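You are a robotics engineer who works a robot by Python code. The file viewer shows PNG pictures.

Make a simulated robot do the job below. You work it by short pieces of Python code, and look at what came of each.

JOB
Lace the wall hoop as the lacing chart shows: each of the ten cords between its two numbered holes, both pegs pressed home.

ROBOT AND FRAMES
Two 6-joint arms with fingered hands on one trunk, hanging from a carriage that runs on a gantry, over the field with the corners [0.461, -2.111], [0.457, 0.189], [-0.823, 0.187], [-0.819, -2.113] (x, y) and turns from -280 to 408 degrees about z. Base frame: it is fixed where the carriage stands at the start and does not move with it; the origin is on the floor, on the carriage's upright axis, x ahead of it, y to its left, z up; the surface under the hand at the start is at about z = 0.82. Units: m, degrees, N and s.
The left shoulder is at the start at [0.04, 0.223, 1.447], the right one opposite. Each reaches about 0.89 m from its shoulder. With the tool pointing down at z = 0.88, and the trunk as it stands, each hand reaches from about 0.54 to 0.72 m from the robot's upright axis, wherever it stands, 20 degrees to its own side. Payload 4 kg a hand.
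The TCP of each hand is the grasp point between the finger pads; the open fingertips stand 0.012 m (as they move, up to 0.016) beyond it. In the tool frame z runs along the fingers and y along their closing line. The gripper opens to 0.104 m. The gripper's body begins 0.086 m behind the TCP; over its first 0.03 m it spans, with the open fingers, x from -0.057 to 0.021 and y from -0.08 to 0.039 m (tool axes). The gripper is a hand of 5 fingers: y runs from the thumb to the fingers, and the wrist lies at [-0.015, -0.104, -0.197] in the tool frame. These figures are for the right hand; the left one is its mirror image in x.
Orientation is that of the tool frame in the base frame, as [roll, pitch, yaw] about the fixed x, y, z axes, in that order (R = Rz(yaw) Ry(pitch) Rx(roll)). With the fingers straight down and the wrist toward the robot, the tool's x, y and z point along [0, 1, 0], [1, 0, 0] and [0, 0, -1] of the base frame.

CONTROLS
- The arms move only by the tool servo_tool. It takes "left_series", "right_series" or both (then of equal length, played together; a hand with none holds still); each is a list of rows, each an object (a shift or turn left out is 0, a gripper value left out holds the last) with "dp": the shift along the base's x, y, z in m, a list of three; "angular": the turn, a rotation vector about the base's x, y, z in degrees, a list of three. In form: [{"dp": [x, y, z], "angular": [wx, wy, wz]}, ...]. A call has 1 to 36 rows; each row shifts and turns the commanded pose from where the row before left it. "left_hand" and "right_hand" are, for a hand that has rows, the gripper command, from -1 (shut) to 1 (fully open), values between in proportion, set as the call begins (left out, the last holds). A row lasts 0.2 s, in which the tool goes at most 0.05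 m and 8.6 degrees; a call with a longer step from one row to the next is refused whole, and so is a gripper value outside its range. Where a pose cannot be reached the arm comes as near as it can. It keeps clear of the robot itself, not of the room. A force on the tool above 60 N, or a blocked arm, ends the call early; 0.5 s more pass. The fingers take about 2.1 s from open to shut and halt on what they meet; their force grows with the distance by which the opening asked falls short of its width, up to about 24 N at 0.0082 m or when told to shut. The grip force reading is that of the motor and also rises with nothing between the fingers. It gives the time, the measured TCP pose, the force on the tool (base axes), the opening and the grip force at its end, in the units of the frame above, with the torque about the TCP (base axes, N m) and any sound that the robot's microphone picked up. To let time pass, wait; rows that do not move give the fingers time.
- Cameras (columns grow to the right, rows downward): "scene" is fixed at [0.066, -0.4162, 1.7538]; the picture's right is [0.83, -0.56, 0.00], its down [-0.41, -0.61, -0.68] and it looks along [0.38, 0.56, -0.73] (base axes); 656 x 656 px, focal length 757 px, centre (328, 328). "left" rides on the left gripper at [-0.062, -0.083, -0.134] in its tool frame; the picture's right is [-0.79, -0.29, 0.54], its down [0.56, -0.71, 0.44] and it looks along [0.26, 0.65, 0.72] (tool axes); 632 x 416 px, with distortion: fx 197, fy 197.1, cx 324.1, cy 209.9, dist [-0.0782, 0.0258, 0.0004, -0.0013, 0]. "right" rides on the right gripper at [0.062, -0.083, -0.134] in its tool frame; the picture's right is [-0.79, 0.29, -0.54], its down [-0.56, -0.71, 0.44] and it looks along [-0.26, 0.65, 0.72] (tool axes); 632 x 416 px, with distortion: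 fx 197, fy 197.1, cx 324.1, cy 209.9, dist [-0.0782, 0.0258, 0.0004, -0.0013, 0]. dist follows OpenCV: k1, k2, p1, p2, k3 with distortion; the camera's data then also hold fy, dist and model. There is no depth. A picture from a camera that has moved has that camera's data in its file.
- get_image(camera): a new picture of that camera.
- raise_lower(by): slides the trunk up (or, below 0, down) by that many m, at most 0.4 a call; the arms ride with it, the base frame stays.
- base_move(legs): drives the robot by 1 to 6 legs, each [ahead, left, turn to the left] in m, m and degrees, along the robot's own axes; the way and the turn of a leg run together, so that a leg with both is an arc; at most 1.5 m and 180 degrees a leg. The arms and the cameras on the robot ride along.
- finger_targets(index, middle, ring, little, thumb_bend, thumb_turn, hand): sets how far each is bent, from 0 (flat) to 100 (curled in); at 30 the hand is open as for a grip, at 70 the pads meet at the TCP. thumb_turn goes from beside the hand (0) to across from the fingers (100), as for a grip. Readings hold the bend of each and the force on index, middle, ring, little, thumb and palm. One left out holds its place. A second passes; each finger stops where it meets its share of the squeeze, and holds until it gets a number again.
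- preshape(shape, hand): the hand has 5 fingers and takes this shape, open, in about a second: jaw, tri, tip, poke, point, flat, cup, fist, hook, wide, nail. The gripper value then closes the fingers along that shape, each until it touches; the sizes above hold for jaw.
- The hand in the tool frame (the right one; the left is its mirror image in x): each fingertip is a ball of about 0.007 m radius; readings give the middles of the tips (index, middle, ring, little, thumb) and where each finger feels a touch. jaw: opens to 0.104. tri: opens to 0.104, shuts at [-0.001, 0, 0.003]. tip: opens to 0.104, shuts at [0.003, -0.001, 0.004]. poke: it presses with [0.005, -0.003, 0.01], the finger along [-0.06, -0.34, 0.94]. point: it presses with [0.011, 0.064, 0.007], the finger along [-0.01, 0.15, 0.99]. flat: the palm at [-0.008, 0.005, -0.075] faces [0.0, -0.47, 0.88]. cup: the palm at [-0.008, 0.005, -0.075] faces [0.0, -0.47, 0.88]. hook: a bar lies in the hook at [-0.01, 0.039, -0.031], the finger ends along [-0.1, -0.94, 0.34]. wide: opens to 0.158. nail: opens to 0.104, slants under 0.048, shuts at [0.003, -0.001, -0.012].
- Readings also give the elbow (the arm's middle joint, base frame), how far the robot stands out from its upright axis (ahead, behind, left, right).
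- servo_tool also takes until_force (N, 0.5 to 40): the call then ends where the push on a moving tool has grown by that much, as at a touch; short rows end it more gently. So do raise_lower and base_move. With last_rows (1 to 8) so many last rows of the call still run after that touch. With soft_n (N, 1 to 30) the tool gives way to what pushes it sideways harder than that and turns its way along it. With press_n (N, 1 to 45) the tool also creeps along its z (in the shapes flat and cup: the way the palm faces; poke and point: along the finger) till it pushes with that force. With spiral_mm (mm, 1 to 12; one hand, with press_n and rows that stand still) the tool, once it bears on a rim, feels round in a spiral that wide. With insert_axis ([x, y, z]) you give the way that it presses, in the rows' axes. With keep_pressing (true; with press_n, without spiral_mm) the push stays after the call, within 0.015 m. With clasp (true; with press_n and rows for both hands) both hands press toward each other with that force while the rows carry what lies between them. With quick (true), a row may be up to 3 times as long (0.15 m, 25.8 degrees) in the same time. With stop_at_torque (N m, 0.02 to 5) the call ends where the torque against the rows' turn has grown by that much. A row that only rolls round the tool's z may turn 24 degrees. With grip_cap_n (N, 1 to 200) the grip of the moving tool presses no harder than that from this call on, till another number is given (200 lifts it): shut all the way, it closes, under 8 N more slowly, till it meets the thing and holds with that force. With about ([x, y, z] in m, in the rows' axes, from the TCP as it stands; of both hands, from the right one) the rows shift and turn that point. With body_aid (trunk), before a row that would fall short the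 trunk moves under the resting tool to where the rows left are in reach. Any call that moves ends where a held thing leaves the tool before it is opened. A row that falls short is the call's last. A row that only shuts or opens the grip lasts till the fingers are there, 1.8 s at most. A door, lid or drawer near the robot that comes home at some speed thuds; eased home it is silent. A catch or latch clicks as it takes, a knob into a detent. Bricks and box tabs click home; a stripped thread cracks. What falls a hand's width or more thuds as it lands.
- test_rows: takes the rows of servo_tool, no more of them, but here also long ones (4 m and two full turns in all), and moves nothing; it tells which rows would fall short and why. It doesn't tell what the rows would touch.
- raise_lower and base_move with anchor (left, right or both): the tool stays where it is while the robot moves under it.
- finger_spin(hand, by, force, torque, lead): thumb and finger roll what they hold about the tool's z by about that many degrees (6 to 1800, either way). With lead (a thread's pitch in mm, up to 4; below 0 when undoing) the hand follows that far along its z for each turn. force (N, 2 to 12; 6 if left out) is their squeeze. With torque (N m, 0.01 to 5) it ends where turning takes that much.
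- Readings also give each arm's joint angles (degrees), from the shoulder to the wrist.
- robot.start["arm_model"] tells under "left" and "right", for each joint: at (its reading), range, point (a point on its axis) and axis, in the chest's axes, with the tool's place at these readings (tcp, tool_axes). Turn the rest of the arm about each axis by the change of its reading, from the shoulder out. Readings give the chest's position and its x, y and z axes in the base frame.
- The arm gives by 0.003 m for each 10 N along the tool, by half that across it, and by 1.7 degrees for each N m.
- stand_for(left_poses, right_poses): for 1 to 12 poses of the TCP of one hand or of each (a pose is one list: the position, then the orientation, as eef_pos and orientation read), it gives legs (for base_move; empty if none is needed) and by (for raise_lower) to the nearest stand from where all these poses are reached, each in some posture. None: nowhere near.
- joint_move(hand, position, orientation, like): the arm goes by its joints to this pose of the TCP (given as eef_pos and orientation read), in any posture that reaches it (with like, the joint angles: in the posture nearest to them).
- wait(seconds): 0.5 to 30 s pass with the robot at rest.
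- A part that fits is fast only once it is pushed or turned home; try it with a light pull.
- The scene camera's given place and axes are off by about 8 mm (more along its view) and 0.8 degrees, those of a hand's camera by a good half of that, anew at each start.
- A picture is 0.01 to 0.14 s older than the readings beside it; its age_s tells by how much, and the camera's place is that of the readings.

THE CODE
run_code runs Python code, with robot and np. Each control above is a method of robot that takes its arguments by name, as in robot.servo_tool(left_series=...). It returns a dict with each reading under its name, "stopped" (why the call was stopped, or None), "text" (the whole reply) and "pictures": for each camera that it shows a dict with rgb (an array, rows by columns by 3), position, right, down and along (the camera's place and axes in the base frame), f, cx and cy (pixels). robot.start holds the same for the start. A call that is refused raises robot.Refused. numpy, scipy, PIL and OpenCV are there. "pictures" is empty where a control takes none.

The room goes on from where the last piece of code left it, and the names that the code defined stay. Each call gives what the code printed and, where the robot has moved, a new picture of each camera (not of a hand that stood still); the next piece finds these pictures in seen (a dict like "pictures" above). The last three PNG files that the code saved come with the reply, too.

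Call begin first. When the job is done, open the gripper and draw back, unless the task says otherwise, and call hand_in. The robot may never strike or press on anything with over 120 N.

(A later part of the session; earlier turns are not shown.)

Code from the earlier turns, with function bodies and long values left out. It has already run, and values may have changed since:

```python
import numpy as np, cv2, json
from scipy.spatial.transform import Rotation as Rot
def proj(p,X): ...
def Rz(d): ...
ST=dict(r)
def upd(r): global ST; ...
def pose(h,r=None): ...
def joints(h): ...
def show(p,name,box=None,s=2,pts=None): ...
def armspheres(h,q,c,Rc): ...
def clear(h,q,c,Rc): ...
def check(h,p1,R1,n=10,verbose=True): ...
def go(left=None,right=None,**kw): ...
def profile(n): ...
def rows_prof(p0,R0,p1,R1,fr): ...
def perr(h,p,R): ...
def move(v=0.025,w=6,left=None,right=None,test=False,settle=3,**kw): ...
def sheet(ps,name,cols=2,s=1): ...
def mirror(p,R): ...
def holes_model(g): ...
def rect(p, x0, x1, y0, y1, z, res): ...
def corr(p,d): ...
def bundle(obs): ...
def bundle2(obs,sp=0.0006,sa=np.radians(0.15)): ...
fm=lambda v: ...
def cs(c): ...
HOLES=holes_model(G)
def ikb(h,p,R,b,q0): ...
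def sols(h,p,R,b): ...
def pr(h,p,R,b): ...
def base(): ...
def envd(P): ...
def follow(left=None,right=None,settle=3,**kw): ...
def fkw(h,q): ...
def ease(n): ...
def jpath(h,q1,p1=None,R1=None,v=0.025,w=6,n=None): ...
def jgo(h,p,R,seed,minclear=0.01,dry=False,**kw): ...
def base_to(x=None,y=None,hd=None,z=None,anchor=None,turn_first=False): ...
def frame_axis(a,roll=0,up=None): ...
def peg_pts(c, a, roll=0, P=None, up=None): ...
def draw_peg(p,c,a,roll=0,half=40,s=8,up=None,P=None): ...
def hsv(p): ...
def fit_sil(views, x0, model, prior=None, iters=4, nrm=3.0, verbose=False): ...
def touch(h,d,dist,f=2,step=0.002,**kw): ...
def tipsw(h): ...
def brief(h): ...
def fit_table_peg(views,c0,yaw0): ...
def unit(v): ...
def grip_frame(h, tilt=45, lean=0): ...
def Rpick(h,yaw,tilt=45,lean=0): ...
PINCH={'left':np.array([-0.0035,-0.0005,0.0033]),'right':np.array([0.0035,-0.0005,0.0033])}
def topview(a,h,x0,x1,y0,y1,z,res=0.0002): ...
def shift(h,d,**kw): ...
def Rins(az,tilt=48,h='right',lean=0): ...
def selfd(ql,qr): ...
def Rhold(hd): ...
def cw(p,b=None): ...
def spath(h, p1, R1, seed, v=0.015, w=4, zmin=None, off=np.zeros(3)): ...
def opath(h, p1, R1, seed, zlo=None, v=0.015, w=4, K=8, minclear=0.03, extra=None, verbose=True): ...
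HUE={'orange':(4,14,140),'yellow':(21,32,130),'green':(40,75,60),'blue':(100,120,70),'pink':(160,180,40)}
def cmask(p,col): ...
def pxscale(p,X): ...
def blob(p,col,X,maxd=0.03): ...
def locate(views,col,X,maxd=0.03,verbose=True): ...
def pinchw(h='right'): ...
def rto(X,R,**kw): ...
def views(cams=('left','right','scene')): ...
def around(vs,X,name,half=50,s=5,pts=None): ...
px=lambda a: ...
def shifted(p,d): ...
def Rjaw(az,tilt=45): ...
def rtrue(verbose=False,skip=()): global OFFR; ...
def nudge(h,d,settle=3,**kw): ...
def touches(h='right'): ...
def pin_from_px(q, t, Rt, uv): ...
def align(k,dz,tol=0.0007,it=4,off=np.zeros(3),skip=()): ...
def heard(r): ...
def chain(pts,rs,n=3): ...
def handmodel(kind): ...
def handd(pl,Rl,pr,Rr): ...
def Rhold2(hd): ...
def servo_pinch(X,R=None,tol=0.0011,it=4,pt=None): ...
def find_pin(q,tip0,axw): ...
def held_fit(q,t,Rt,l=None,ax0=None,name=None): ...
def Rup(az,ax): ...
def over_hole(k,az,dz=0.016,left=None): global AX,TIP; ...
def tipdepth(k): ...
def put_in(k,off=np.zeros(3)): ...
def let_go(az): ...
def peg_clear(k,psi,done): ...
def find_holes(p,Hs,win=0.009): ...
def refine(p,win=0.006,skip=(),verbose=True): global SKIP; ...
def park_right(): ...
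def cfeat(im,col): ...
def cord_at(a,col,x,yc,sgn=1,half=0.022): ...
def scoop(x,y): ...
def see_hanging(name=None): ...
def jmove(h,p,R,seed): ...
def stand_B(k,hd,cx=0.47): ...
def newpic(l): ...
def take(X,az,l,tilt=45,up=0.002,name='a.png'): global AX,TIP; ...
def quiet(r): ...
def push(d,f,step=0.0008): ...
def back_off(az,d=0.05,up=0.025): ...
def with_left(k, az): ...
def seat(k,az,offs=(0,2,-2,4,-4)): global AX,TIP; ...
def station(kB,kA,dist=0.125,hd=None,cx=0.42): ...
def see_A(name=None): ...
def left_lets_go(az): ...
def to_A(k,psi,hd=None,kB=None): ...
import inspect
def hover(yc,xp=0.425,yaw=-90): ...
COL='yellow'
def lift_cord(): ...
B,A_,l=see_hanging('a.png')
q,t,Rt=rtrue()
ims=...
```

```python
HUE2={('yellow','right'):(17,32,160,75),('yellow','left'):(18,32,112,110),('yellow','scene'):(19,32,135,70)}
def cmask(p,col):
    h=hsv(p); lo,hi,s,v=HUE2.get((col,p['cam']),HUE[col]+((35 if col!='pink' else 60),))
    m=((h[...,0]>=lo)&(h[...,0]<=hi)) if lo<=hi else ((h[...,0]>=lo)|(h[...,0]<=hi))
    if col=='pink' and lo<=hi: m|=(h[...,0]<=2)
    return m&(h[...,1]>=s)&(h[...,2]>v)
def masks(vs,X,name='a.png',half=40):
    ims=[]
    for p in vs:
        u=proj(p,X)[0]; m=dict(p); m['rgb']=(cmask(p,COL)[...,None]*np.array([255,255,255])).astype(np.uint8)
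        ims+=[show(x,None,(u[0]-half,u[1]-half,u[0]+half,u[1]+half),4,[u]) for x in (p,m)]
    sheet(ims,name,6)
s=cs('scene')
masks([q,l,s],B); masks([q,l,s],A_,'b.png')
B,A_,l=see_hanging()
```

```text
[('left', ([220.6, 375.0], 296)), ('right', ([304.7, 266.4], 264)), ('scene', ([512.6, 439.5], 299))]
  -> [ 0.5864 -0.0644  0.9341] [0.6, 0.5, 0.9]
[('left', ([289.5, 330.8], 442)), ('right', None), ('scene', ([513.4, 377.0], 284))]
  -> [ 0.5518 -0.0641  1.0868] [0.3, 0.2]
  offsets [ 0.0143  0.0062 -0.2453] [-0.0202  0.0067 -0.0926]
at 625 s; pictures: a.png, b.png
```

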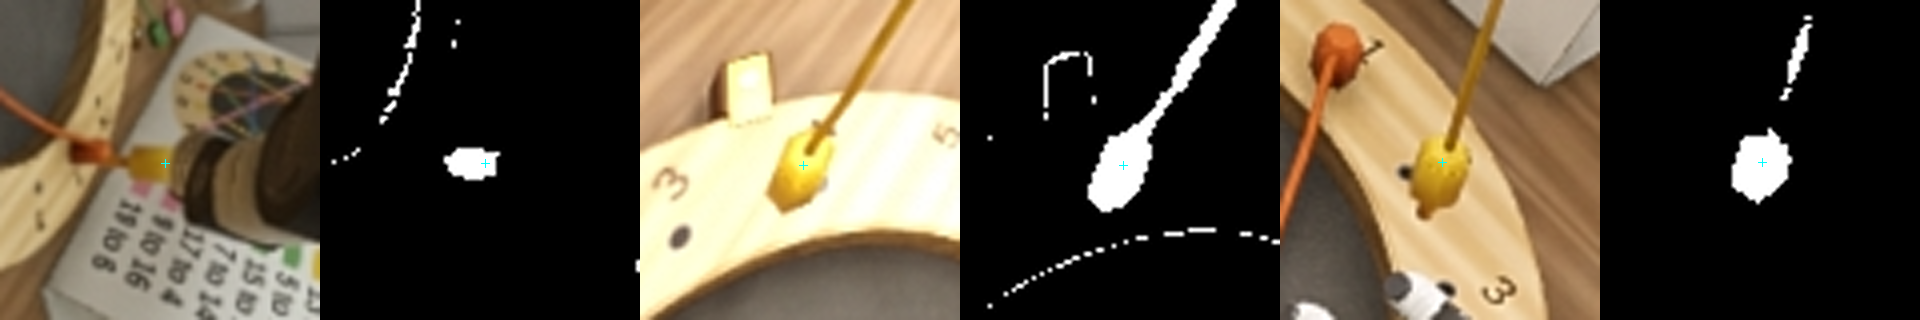

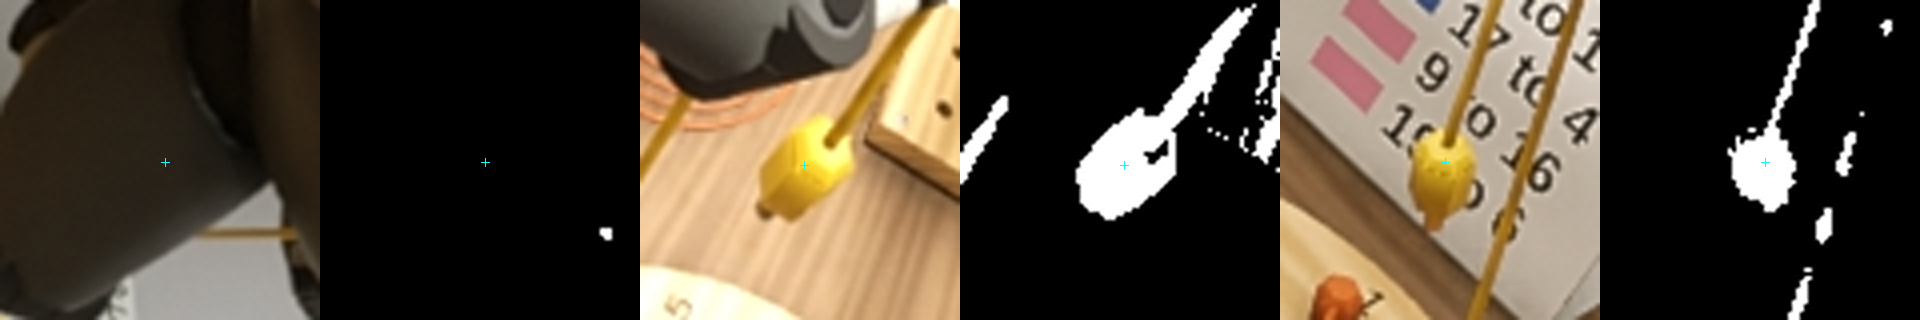

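```python
OFFA=np.array([-0.020,0.005,-0.0926])
B[2]=0.9365
take(B,35,l)
```

```text
peg [ 0.5843 -0.0676  0.9354] moved mm [-2.1 -3.2 -1.1] [('left', 669), ('right', 365)]
  hand gap 0.118
  servo err mm [ 0.  -0.1  0.6] steps 0
  peg off by px 2.0475894286865066
  grip [0.0, 0.0, 0.1, 0.1, 0.1, 0.0] [0.0055, -0.0019, -0.0041] [-0.0005, -0.0123, 0.0045] 0.0001
  held: pin score 0.67 edges [0, 9] cost 0.91 axis [-0.06   0.031 -0.998] grip-centre mm [ 6.7 -2.5 -3.7]
Traceback (most recent call last):
  File "code97", line 3, in <module>
    take(B,35,l)
    ~~~~^^^^^^^^
  File "code78", line 26, in take
    assert min(ST['right_finger forces'][0],ST['right_finger forces'][4])>5 and sc>0.3 and (Rt@AX)[2]<-0.97
           ^^^^^^^^^^^^^^^^^^^^^^^^^^^^^^^^^^^^^^^^^^^^^^^^^^^^^^^^^^^^^^^^^^^^^^^^^^^^^^^^^^^^^^^^^^^^^^^^
AssertionError
at 641 s; pictures: scene, right, a.png
```

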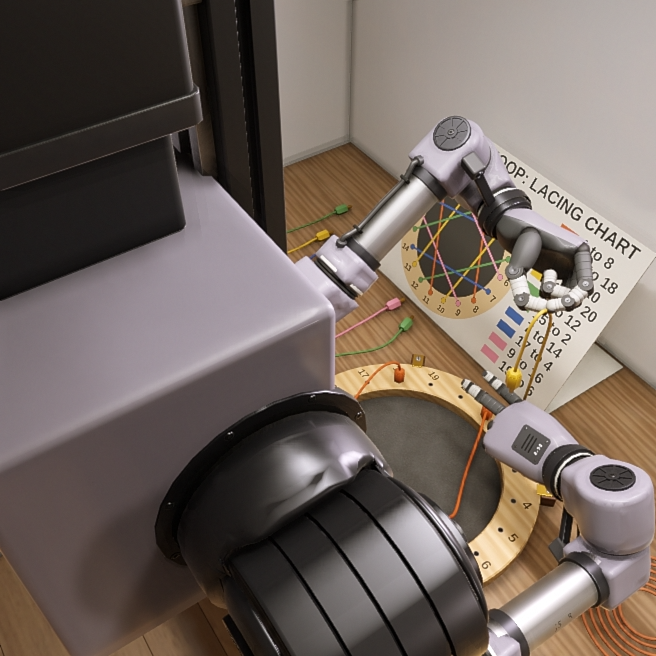

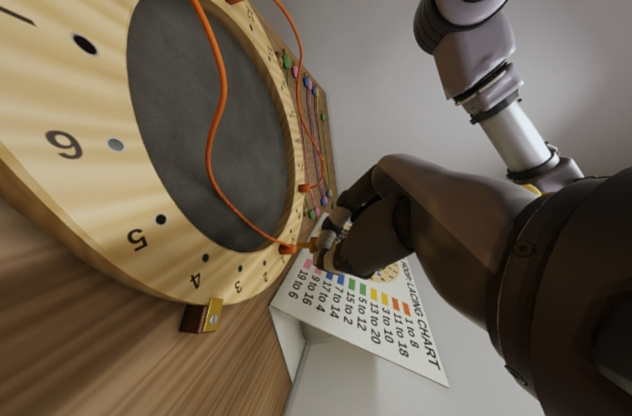

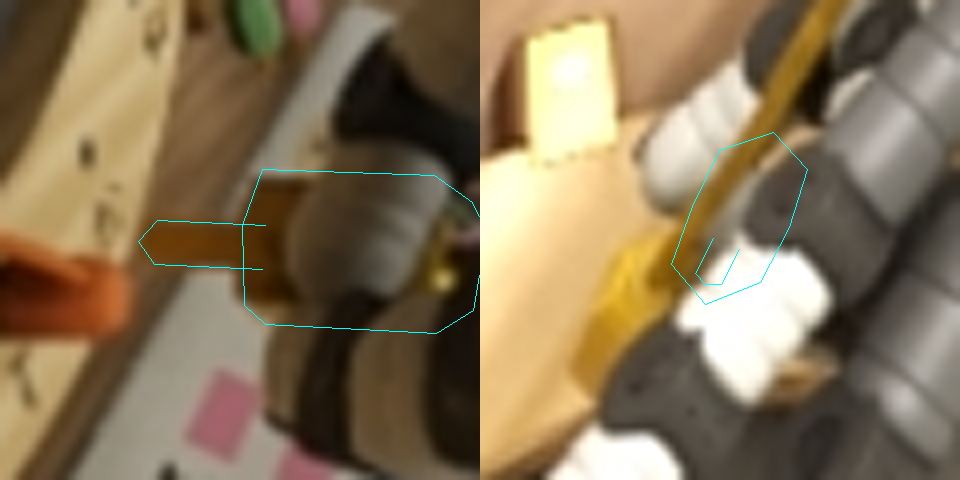

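```python
shift('right',-0.03*(Rz(55)@[1,0,0]),v=0.006)
upd(robot.finger_targets(index=58,thumb_bend=58,hand='right')); upd(robot.wait(seconds=2.0))
print(ST['right_fingertips'][0],ST['right_fingertips'][4])
l=newpic(l); q,t,Rt=rtrue(); s=cs('scene')
masks([q,l,s],B)
print([(p['cam'],blob(p,COL,B,0.012)) for p in (l,q,s)], [proj(p,B) for p in (l,q,s)])
```

```text
[0.0084, 0.0243, 0.0037] [-0.0001, -0.0248, 0.0036]
[('left', (array([225.3554, 370.1008]), np.float64(0.0073788557747482865), 476.9223484166151)), ('right', (array([326.4737, 250.0409]), np.float64(0.0020607769658553517), 373.8360415790449)), ('scene', None)] [array([[220.5975, 374.6176]]), array([[328.1318, 248.9751]]), array([[512.7582, 439.2855]])]
at 647 s; pictures: scene, right, a.png
```

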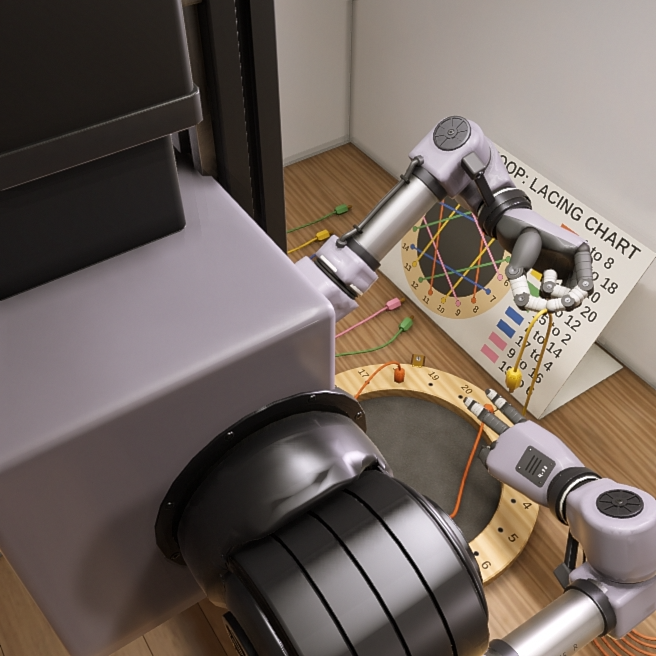

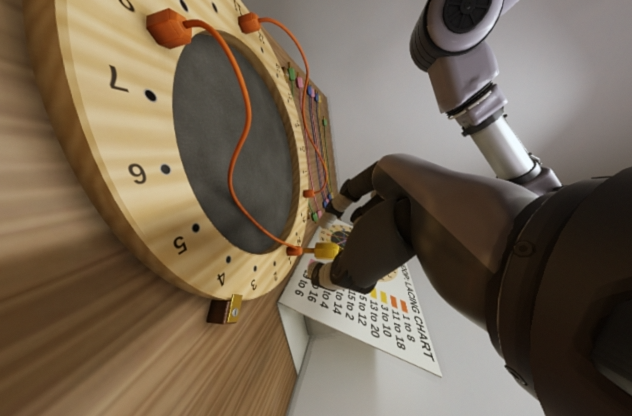

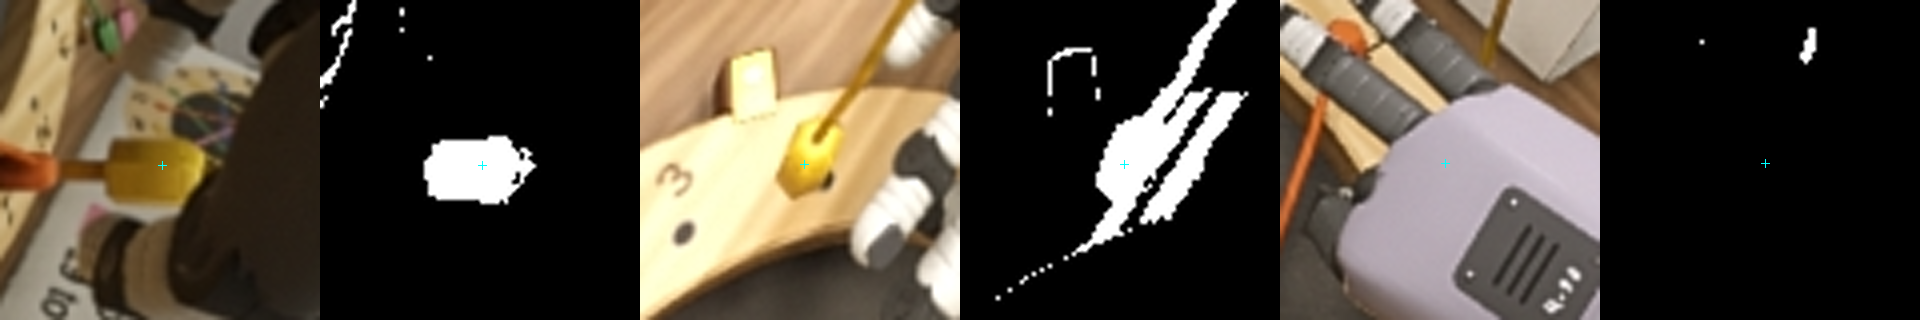

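```python
_cm=cmask
def cmask(p,col):
    if col=='yellow' and p['cam']=='left':
        h=hsv(p); H,S,V=h[...,0],h[...,1],h[...,2]
        return (H<=32)&(V>100)&(((H>=18)&(S>=165))|((H>=24)&(S>=125))|((H>=27)&(S>=105)))
    return _cm(p,col)
src=inspect.getsource(take).replace("b[2]>210]","210<b[2]<490]")
import linecache
def redef(src,name=[0]):
    name[0]+=1; fn='redef%d'%name[0]; linecache.cache[fn]=(len(src),None,src.splitlines(True),fn); exec(compile(src,fn,'exec'),globals())
redef(src)
for i in range(5):
    upd(robot.wait(seconds=0.6)); l=newpic(l); q,t,Rt=rtrue(); X,e=locate([l,q],COL,B,0.012)
masks([q,l],B)
```

```text
[('left', ([222.2, 372.7], 253)), ('right', ([326.5, 250.1], 375))]
  -> [ 0.586  -0.0675  0.9353] [0.0, 0.0]
[('left', ([222.0, 373.4], 233)), ('right', ([325.7, 250.1], 354))]
  -> [ 0.5859 -0.0672  0.9344] [0.1, 0.1]
[('left', ([222.2, 372.7], 250)), ('right', ([326.5, 250.1], 375))]
  -> [ 0.586  -0.0675  0.9353] [0.0, 0.0]
[('left', ([222.2, 372.8], 245)), ('right', ([326.1, 250.2], 369))]
  -> [ 0.586  -0.0675  0.935 ] [0.0, 0.0]
[('left', ([222.0, 373.4], 232)), ('right', ([326.5, 250.1], 379))]
  -> [ 0.5859 -0.067   0.9352] [0.2, 0.3]
at 650 s; pictures: scene, a.png
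```

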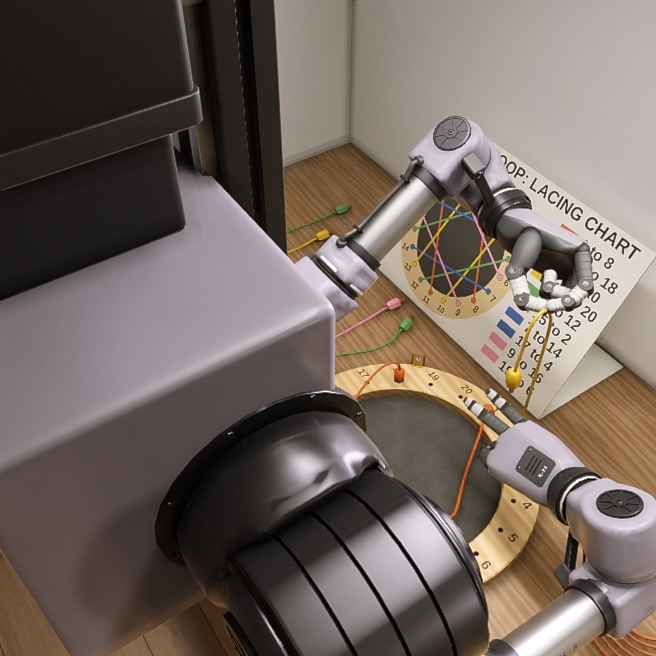

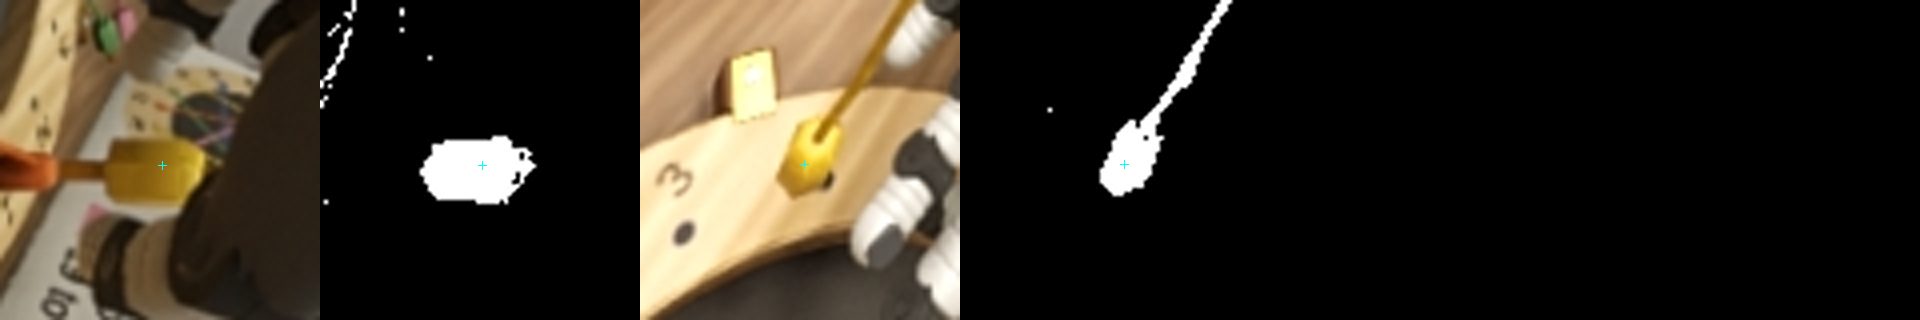

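```python
X2=np.array([0.586,-0.0672,0.9353]); print(PINCH['right'],ST['right_fingertips'])
q,t,Rt=rtrue(True); d=X2+[0,0,0.002]-(t+Rt@PINCH['right']); print(d)
shift('right',d,v=0.005); q,t,Rt=servo_pinch(X2+[0,0,0.002]); upd(robot.wait(seconds=0.8))
l=newpic(l); q,t,Rt=rtrue(True); ft=np.array(ST['right_fingertips'])[[0,4]]@Rt.T+t
print(ft, t-pose('right')[0], Rot.from_matrix(Rt@pose('right')[1].T).as_rotvec(degrees=True))
sheet([show(p,None,np.r_[proj(p,X2)[0]-40,proj(p,X2)[0]+40],8,proj(p,np.vstack([ft,X2]))) for p in (l,q)],'a.png',2)
print([blob(p,COL,X2,0.012) for p in (l,q)])
```

```text
[ 0.0035 -0.0005  0.0033] [[0.0084, 0.0243, 0.0037], [-0.01, -0.0068, -0.0579], [-0.0341, 0.0856, -0.0129], [-0.0584, 0.0682, -0.0284], [-0.0001, -0.0248, 0.0036]]
  right holes [2, 3, 4, 5, 6, 7, 12] shift [ 1.3 -1.8 -1.5] res 0.03
[ 0.0189  0.0248 -0.0001]
  servo err mm [ 0.3  0.6 -0.7] steps 0
  right holes [2, 3, 4, 5, 6, 7, 12, 13, 20] shift [ 1.  -1.5 -1.2] res 0.03
[[ 0.5715 -0.0469  0.9388]
 [ 0.599  -0.0884  0.9357]] [ 0.0022 -0.0007  0.0005] [ 0.2126 -0.0705 -0.0589]
[(array([221.295 , 371.2302]), np.float64(0.0021389518596654535), 181.41204191619138), (array([318.2036, 246.3032]), np.float64(0.0005743813060972497), 352.2955044617028)]
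at 653 s; pictures: scene, right, a.png
```

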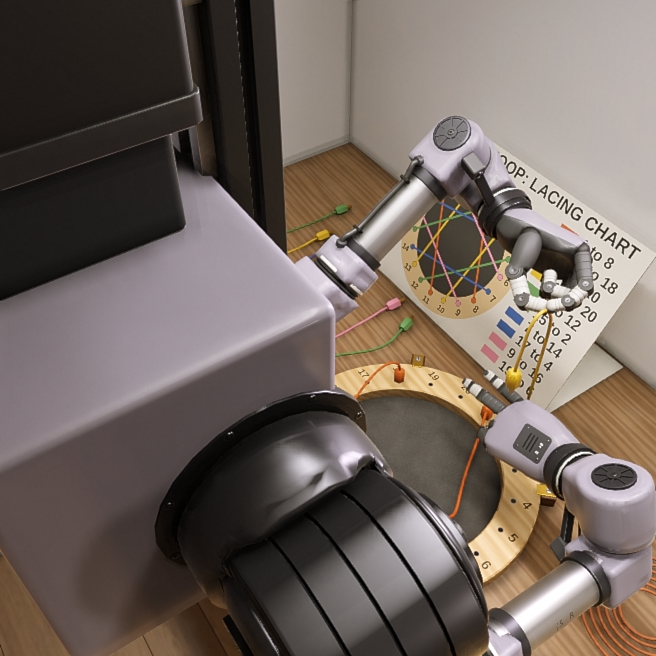

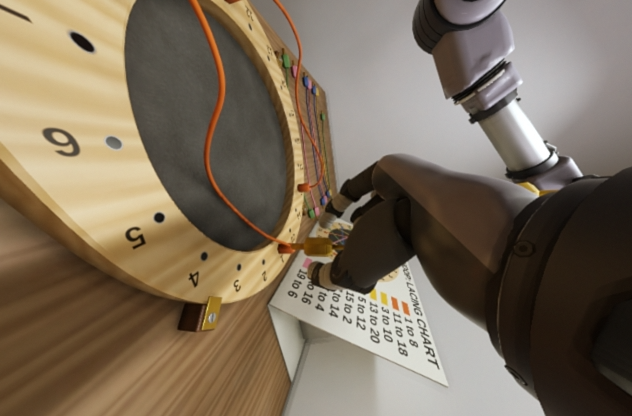

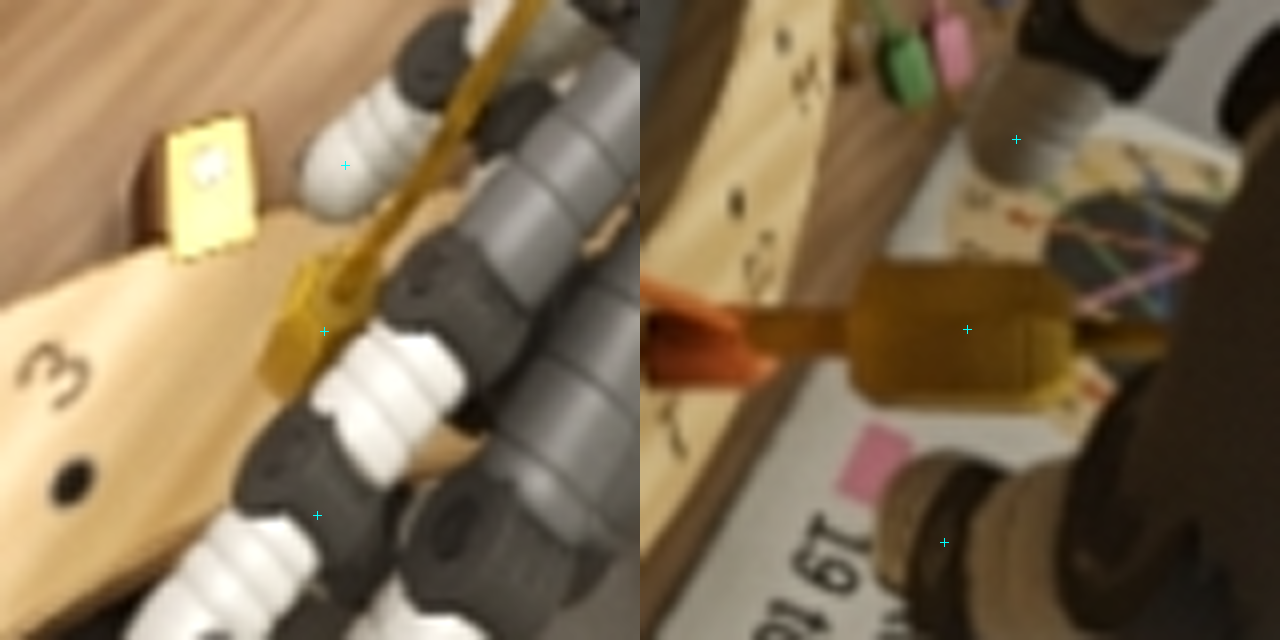

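```python
nudge('right',0.0015*(Rz(35)@[1,0,0]))
ims=[]
def two():
    global l
    l=newpic(l); q,t,Rt=rtrue(); ft=np.array(ST['right_fingertips'])[[0,4]]@Rt.T+t
    return [show(p,None,np.r_[proj(p,X2)[0]-30,proj(p,X2)[0]+30],6,proj(p,np.vstack([ft,X2]))) for p in (l,q)]
for i_,t_ in ((63,64),(66,66),(70,67)):
    upd(robot.finger_targets(index=i_,thumb_bend=t_,hand='right')); upd(robot.wait(seconds=0.6)); print(ST['right_finger forces'],ST['right_fingertips'][0],ST['right_fingertips'][4],ST['right_grip_width']); ims+=two()
sheet(ims[0::2]+ims[1::2],'a.png',3)
```

```text
[0.1, 0.0, 0.1, 0.0, 0.0, 0.0] [0.0073, 0.0158, 0.0037] [-0.0002, -0.0154, 0.0034] 0.0182
[4.2, 0.0, 0.0, 0.1, 4.1, 0.1] [0.0073, 0.0136, 0.0049] [-0.0001, -0.0123, 0.0021] 0.0115
[4.1, 0.1, 0.0, 0.0, 4.1, 0.0] [0.0074, 0.015, 0.0061] [0.0015, -0.0112, 0.0029] 0.0115
at 661 s; pictures: scene, right, a.png
```

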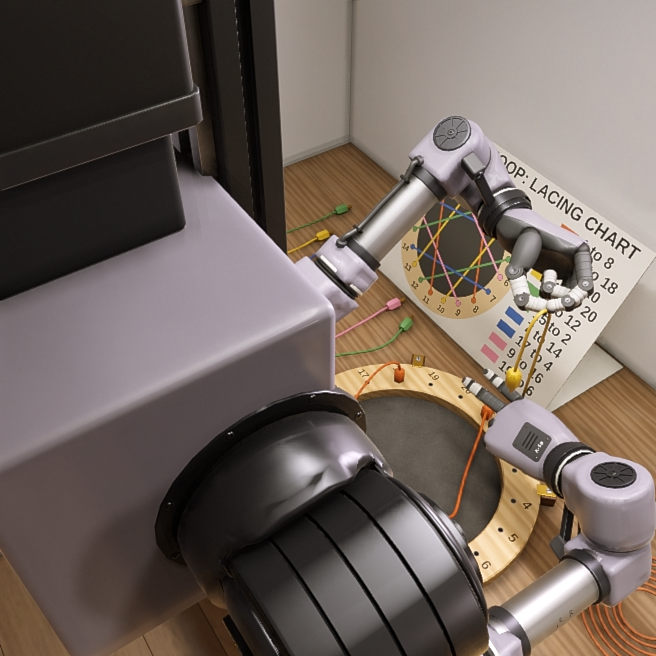

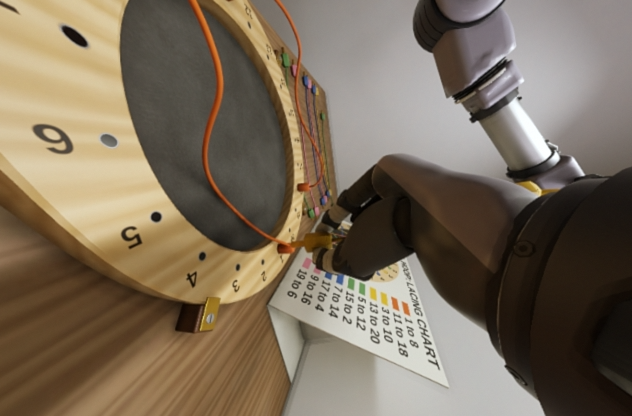

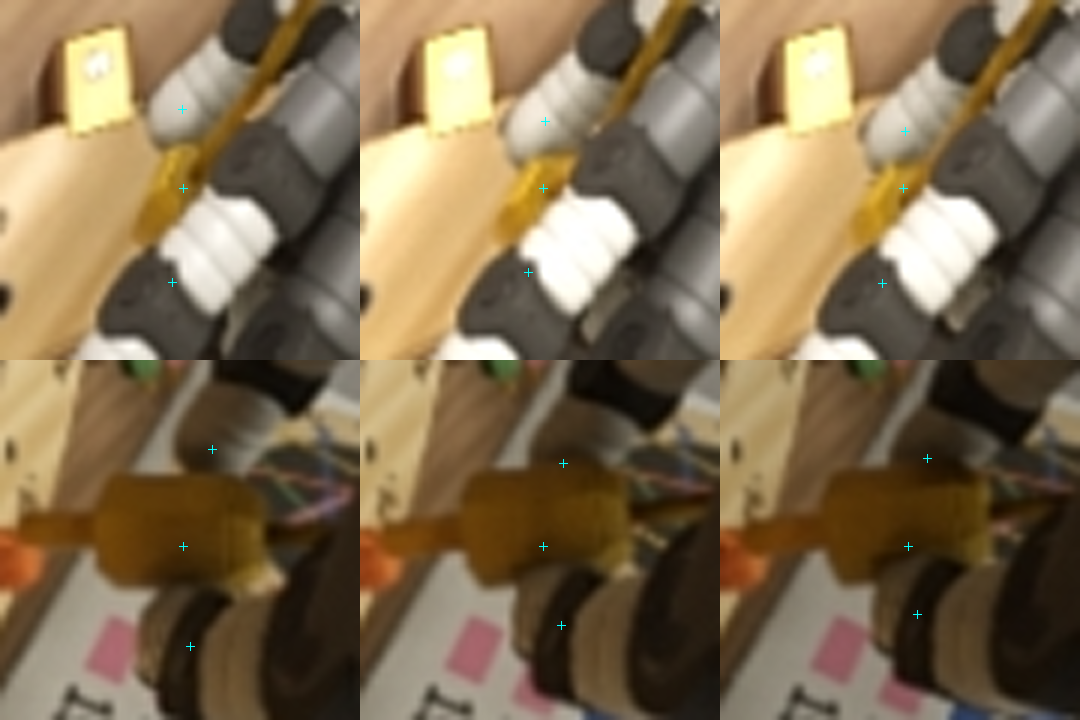

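```python
upd(robot.finger_targets(index=88,thumb_bend=68,hand='right')); upd(robot.wait(seconds=1.8))
print('  grip',ST['right_finger forces'],ST['right_fingertips'][0],ST['right_fingertips'][4],ST['right_grip_width'],ST.get('right_touch'))
q,t,Rt=rtrue(); TIP,AX,sc=held_fit(q,t,Rt,None,name='a.png'); print(TIP,AX)
```

```text
grip [6.9, 0.1, 0.0, 0.1, 6.9, 0.0] [0.007, 0.0161, 0.0058] [0.002, -0.0089, 0.0024] 0.0106 [[0.0066, 0.0118, 0.005], None, None, None, [0.003, -0.0028, 0.0037]]
  held: pin score 0.63 edges [20] cost 0.22 axis [ 0.006 -0.069 -0.998] grip-centre mm [2.9 0.4 1.5]
[ 0.0257 -0.0016  0.0213] [ 0.686  -0.2448  0.6852]
at 668 s; pictures: scene, a.png
```

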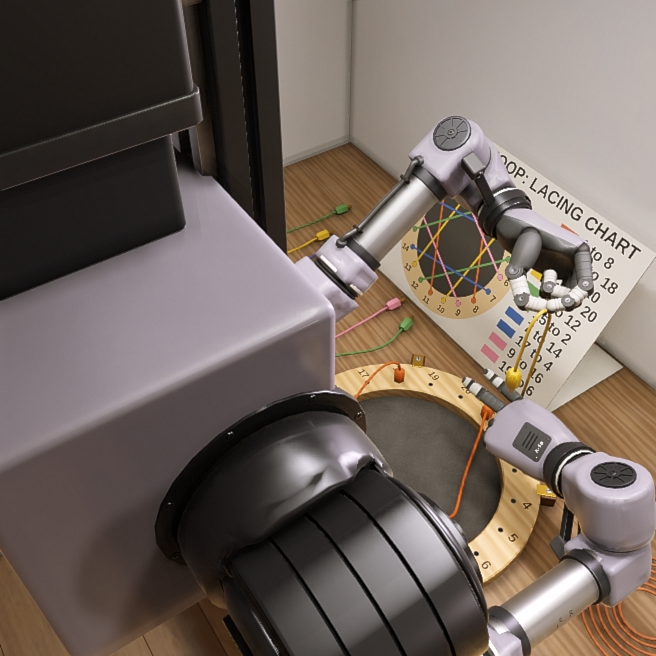

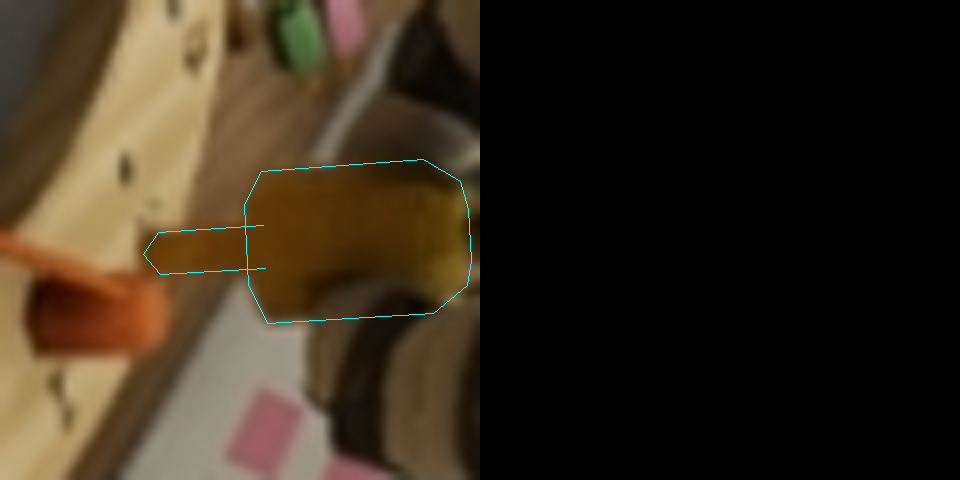

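```python
OFFS=(-1,-3,1,3,-5)
with_left(3,35)
sn=seat(3,35,OFFS); print(sn)
```

```text
right holes [3, 4, 5, 6] shift [ 0.3 -2.9 -2.5] res 0.14
  held: pin score 0.70 edges [21] cost 0.42 axis [ 0.016 -0.008 -1.   ] grip-centre mm [4.  1.2 1.9]
  tip-hole mm [-1.4 -0.5 17.6] [  13.   -2.   59. -112.   72.   28.]
  servo err mm [-0.1 -0.5  0.1] steps 3
  offset -1 push [-0.3 -0.7 -8.5] [0.6, -1.4, 1.2] []
    [ -0.7  -1.3 -16.1] [ 0.76 -0.77  3.48] []
    [ -0.7  -1.1 -17.6] [ 1.57 -2.45  4.91] []
    [ -0.3  -1.1 -19.4] [ 0.8  -1.76  4.82] []
  end [ -0.3  -1.1 -19.4] [ 0.8  -1.76  4.82] no snap
  open [0.0079, 0.0236, 0.0043] [-0.0004, -0.0217, 0.0032] [0.0, 0.0, 0.0, 0.0, 0.1, 0.0] [-0.1, 0.2, -0.7]
False
at 692 s; pictures: scene, right, left, b.png
```

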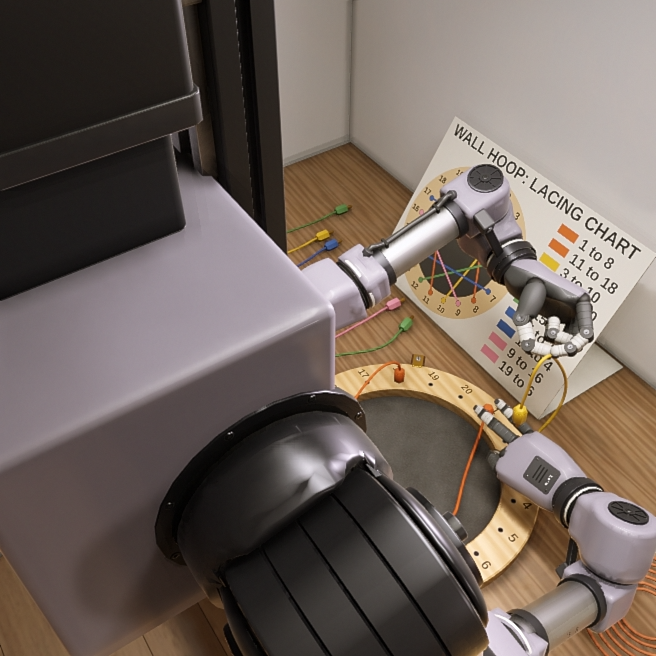

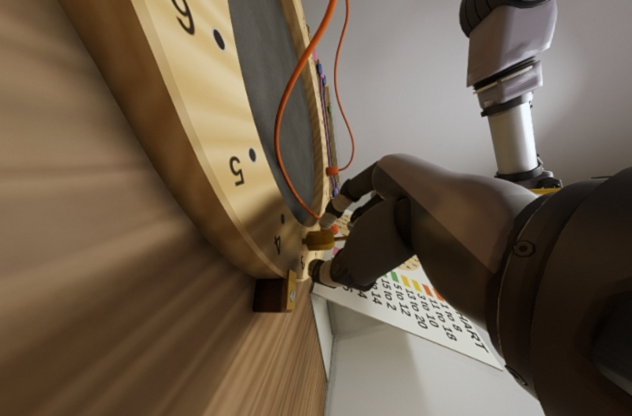

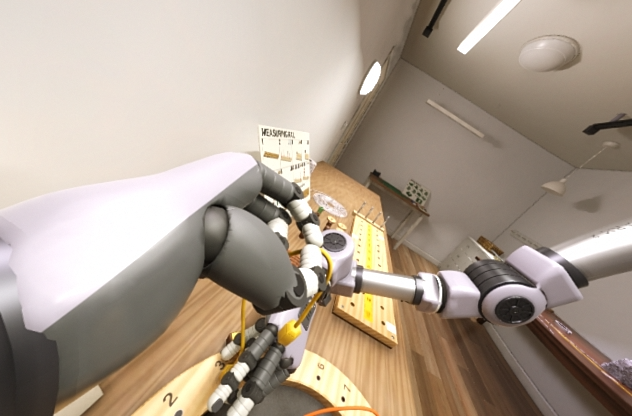

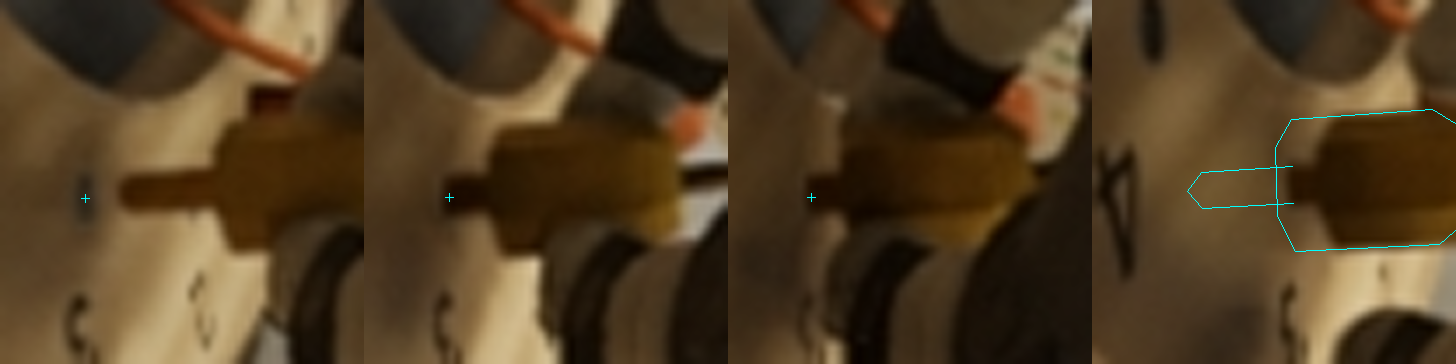

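```python
def press_home(k,name='b.png'):
    q,t,Rt=rtrue(); d=HOLES[k-1]+[0,0,0.043]-(t+Rt@PINCH['right']); shift('right',[0,0,d[2]],v=0.006)
    q0,t,Rt=servo_pinch(HOLES[k-1]+[0,0,0.043])
    quiet(robot.finger_targets(index=72,thumb_bend=71,hand='right')); quiet(robot.wait(seconds=0.8)); print('  closed',ST['right_fingertips'][0],ST['right_fingertips'][4],ST['right_finger forces'])
    q1,t,Rt=rtrue(); sn=False
    def hh():
        q,t,Rt=rtrue(); return q,(t+Rt@PINCH['right']-HOLES[k-1])*1000
    r=push(0.018,6); sn=bool(heard(r)); q2,d=hh(); print('  push',d.round(1),ST['right_contact_force'],heard(r))
    for i in range(7):
        if sn: break
        r=nudge('right',[0,0,-0.002]); sn=bool(heard(r)); q2,d=hh(); F=np.array(ST['right_mean force']); print('   ',d.round(1),F,heard(r),ST['right_finger forces'])
        if F[2]>18 or d[2]<22: break
    if sn: r=nudge('right',[0,0,-0.001]); q2,d=hh(); print('  end',d.round(1),ST['right_mean force'])
    nudge('right',[0,0,0.006]); quiet(robot.finger_targets(index=58,thumb_bend=59,hand='right')); quiet(robot.wait(seconds=0.6))
    q,t,Rt=rtrue()
    ims=[show(p,None,np.r_[proj(p,HOLES[k-1]+[0,0,0.022])[0]-30,proj(p,HOLES[k-1]+[0,0,0.022])[0]+30],6,proj(p,HOLES[k-1])) for p in (q0,q1,q2)]
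    sheet(ims+[draw_peg(q,HOLES[k-1]+[0,0,0.0115],[0,0,-1],half=26,s=7)],name,4)
    return sn
print(press_home(3))
```

```text
servo err mm [-0.9  0.3 -0.3] steps 2
  closed [0.0059, 0.0048, 0.0027] [0.0001, -0.0081, 0.0034] [0.1, 0.0, 0.1, 0.0, 0.0, 0.1]
  push [ 0.8  1.  39.1] [-1.1, 1.1, 3.6] []
    [ 0.5  0.6 38.4] [-1.1   0.06  5.68] [] [0.0, 0.0, 0.0, 0.0, 0.0, 0.0]
    [ 1.3  0.8 37.9] [-0.34 -0.39  7.39] [] [0.0, 0.0, 0.0, 0.0, 0.0, 0.0]
    [ 1.1  0.8 34.4] [-0.97  0.11  5.71] ['heard: snap'] [0.0, 0.0, 0.0, 0.0, 0.0, 0.0]
  end [ 1.6  0.8 34.2] [-0.58, -0.8, 6.71]
True
at 709 s; pictures: scene, right, b.png
```

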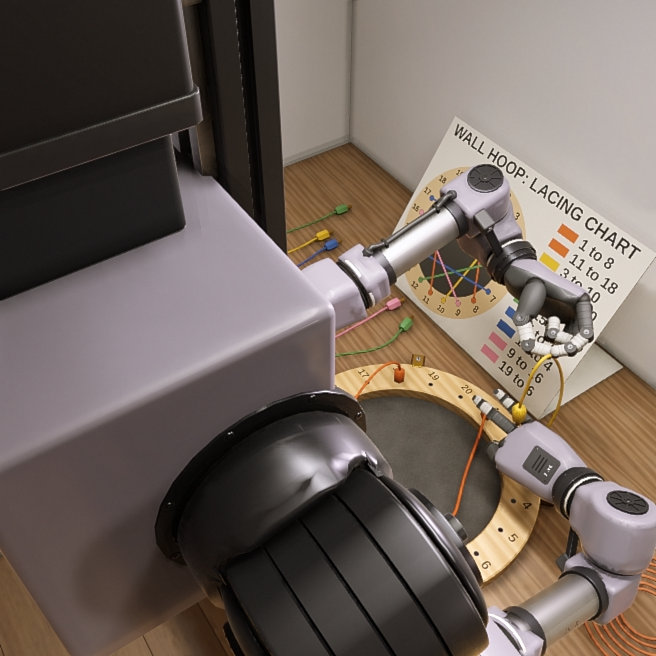

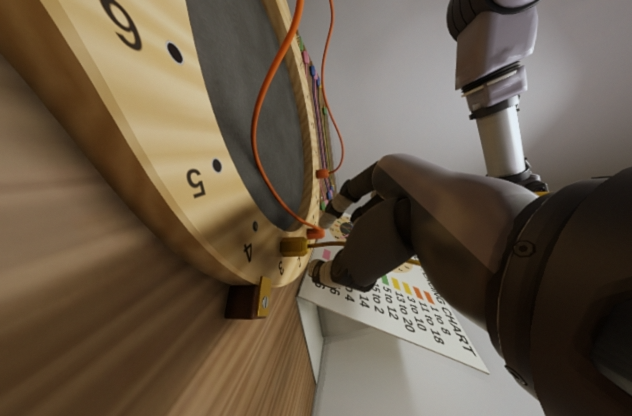

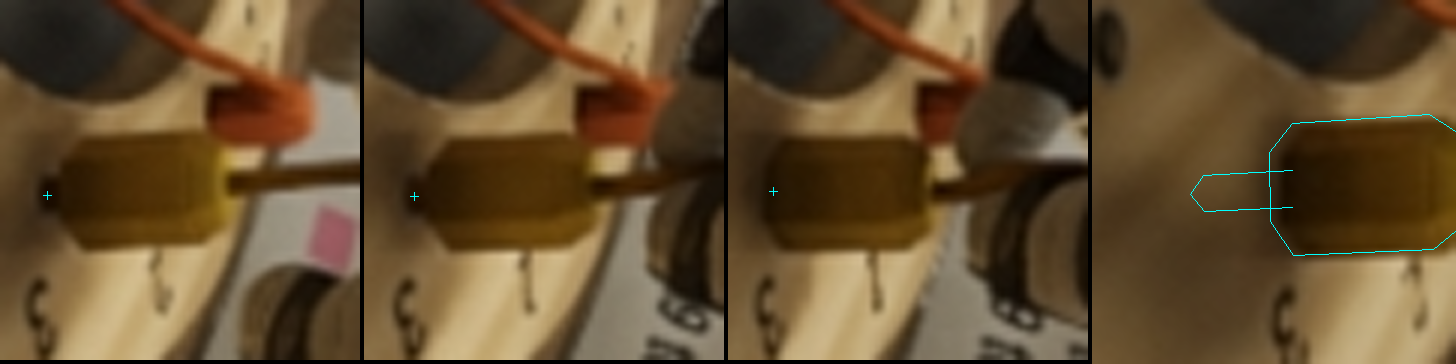

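```python
back_off(35,up=0.015)
station(3,10)
A_,l,n=see_A('c.png'); masks([l,rtrue()[0],cs('scene')],A_)
```

```text
base [ 0.0702 -0.0439 -0.3     1.4115]
  left [ 0.4902 -0.0505  1.0217] [  18.   -4.   81.   78. -100.  -12.]
  A [ 0.4703 -0.04    0.9292] offset [-0.02    0.0104 -0.0925] [('left', 0.4), ('scene', 0.8)]
at 725 s; pictures: scene, right, left, c.png, a.png
```

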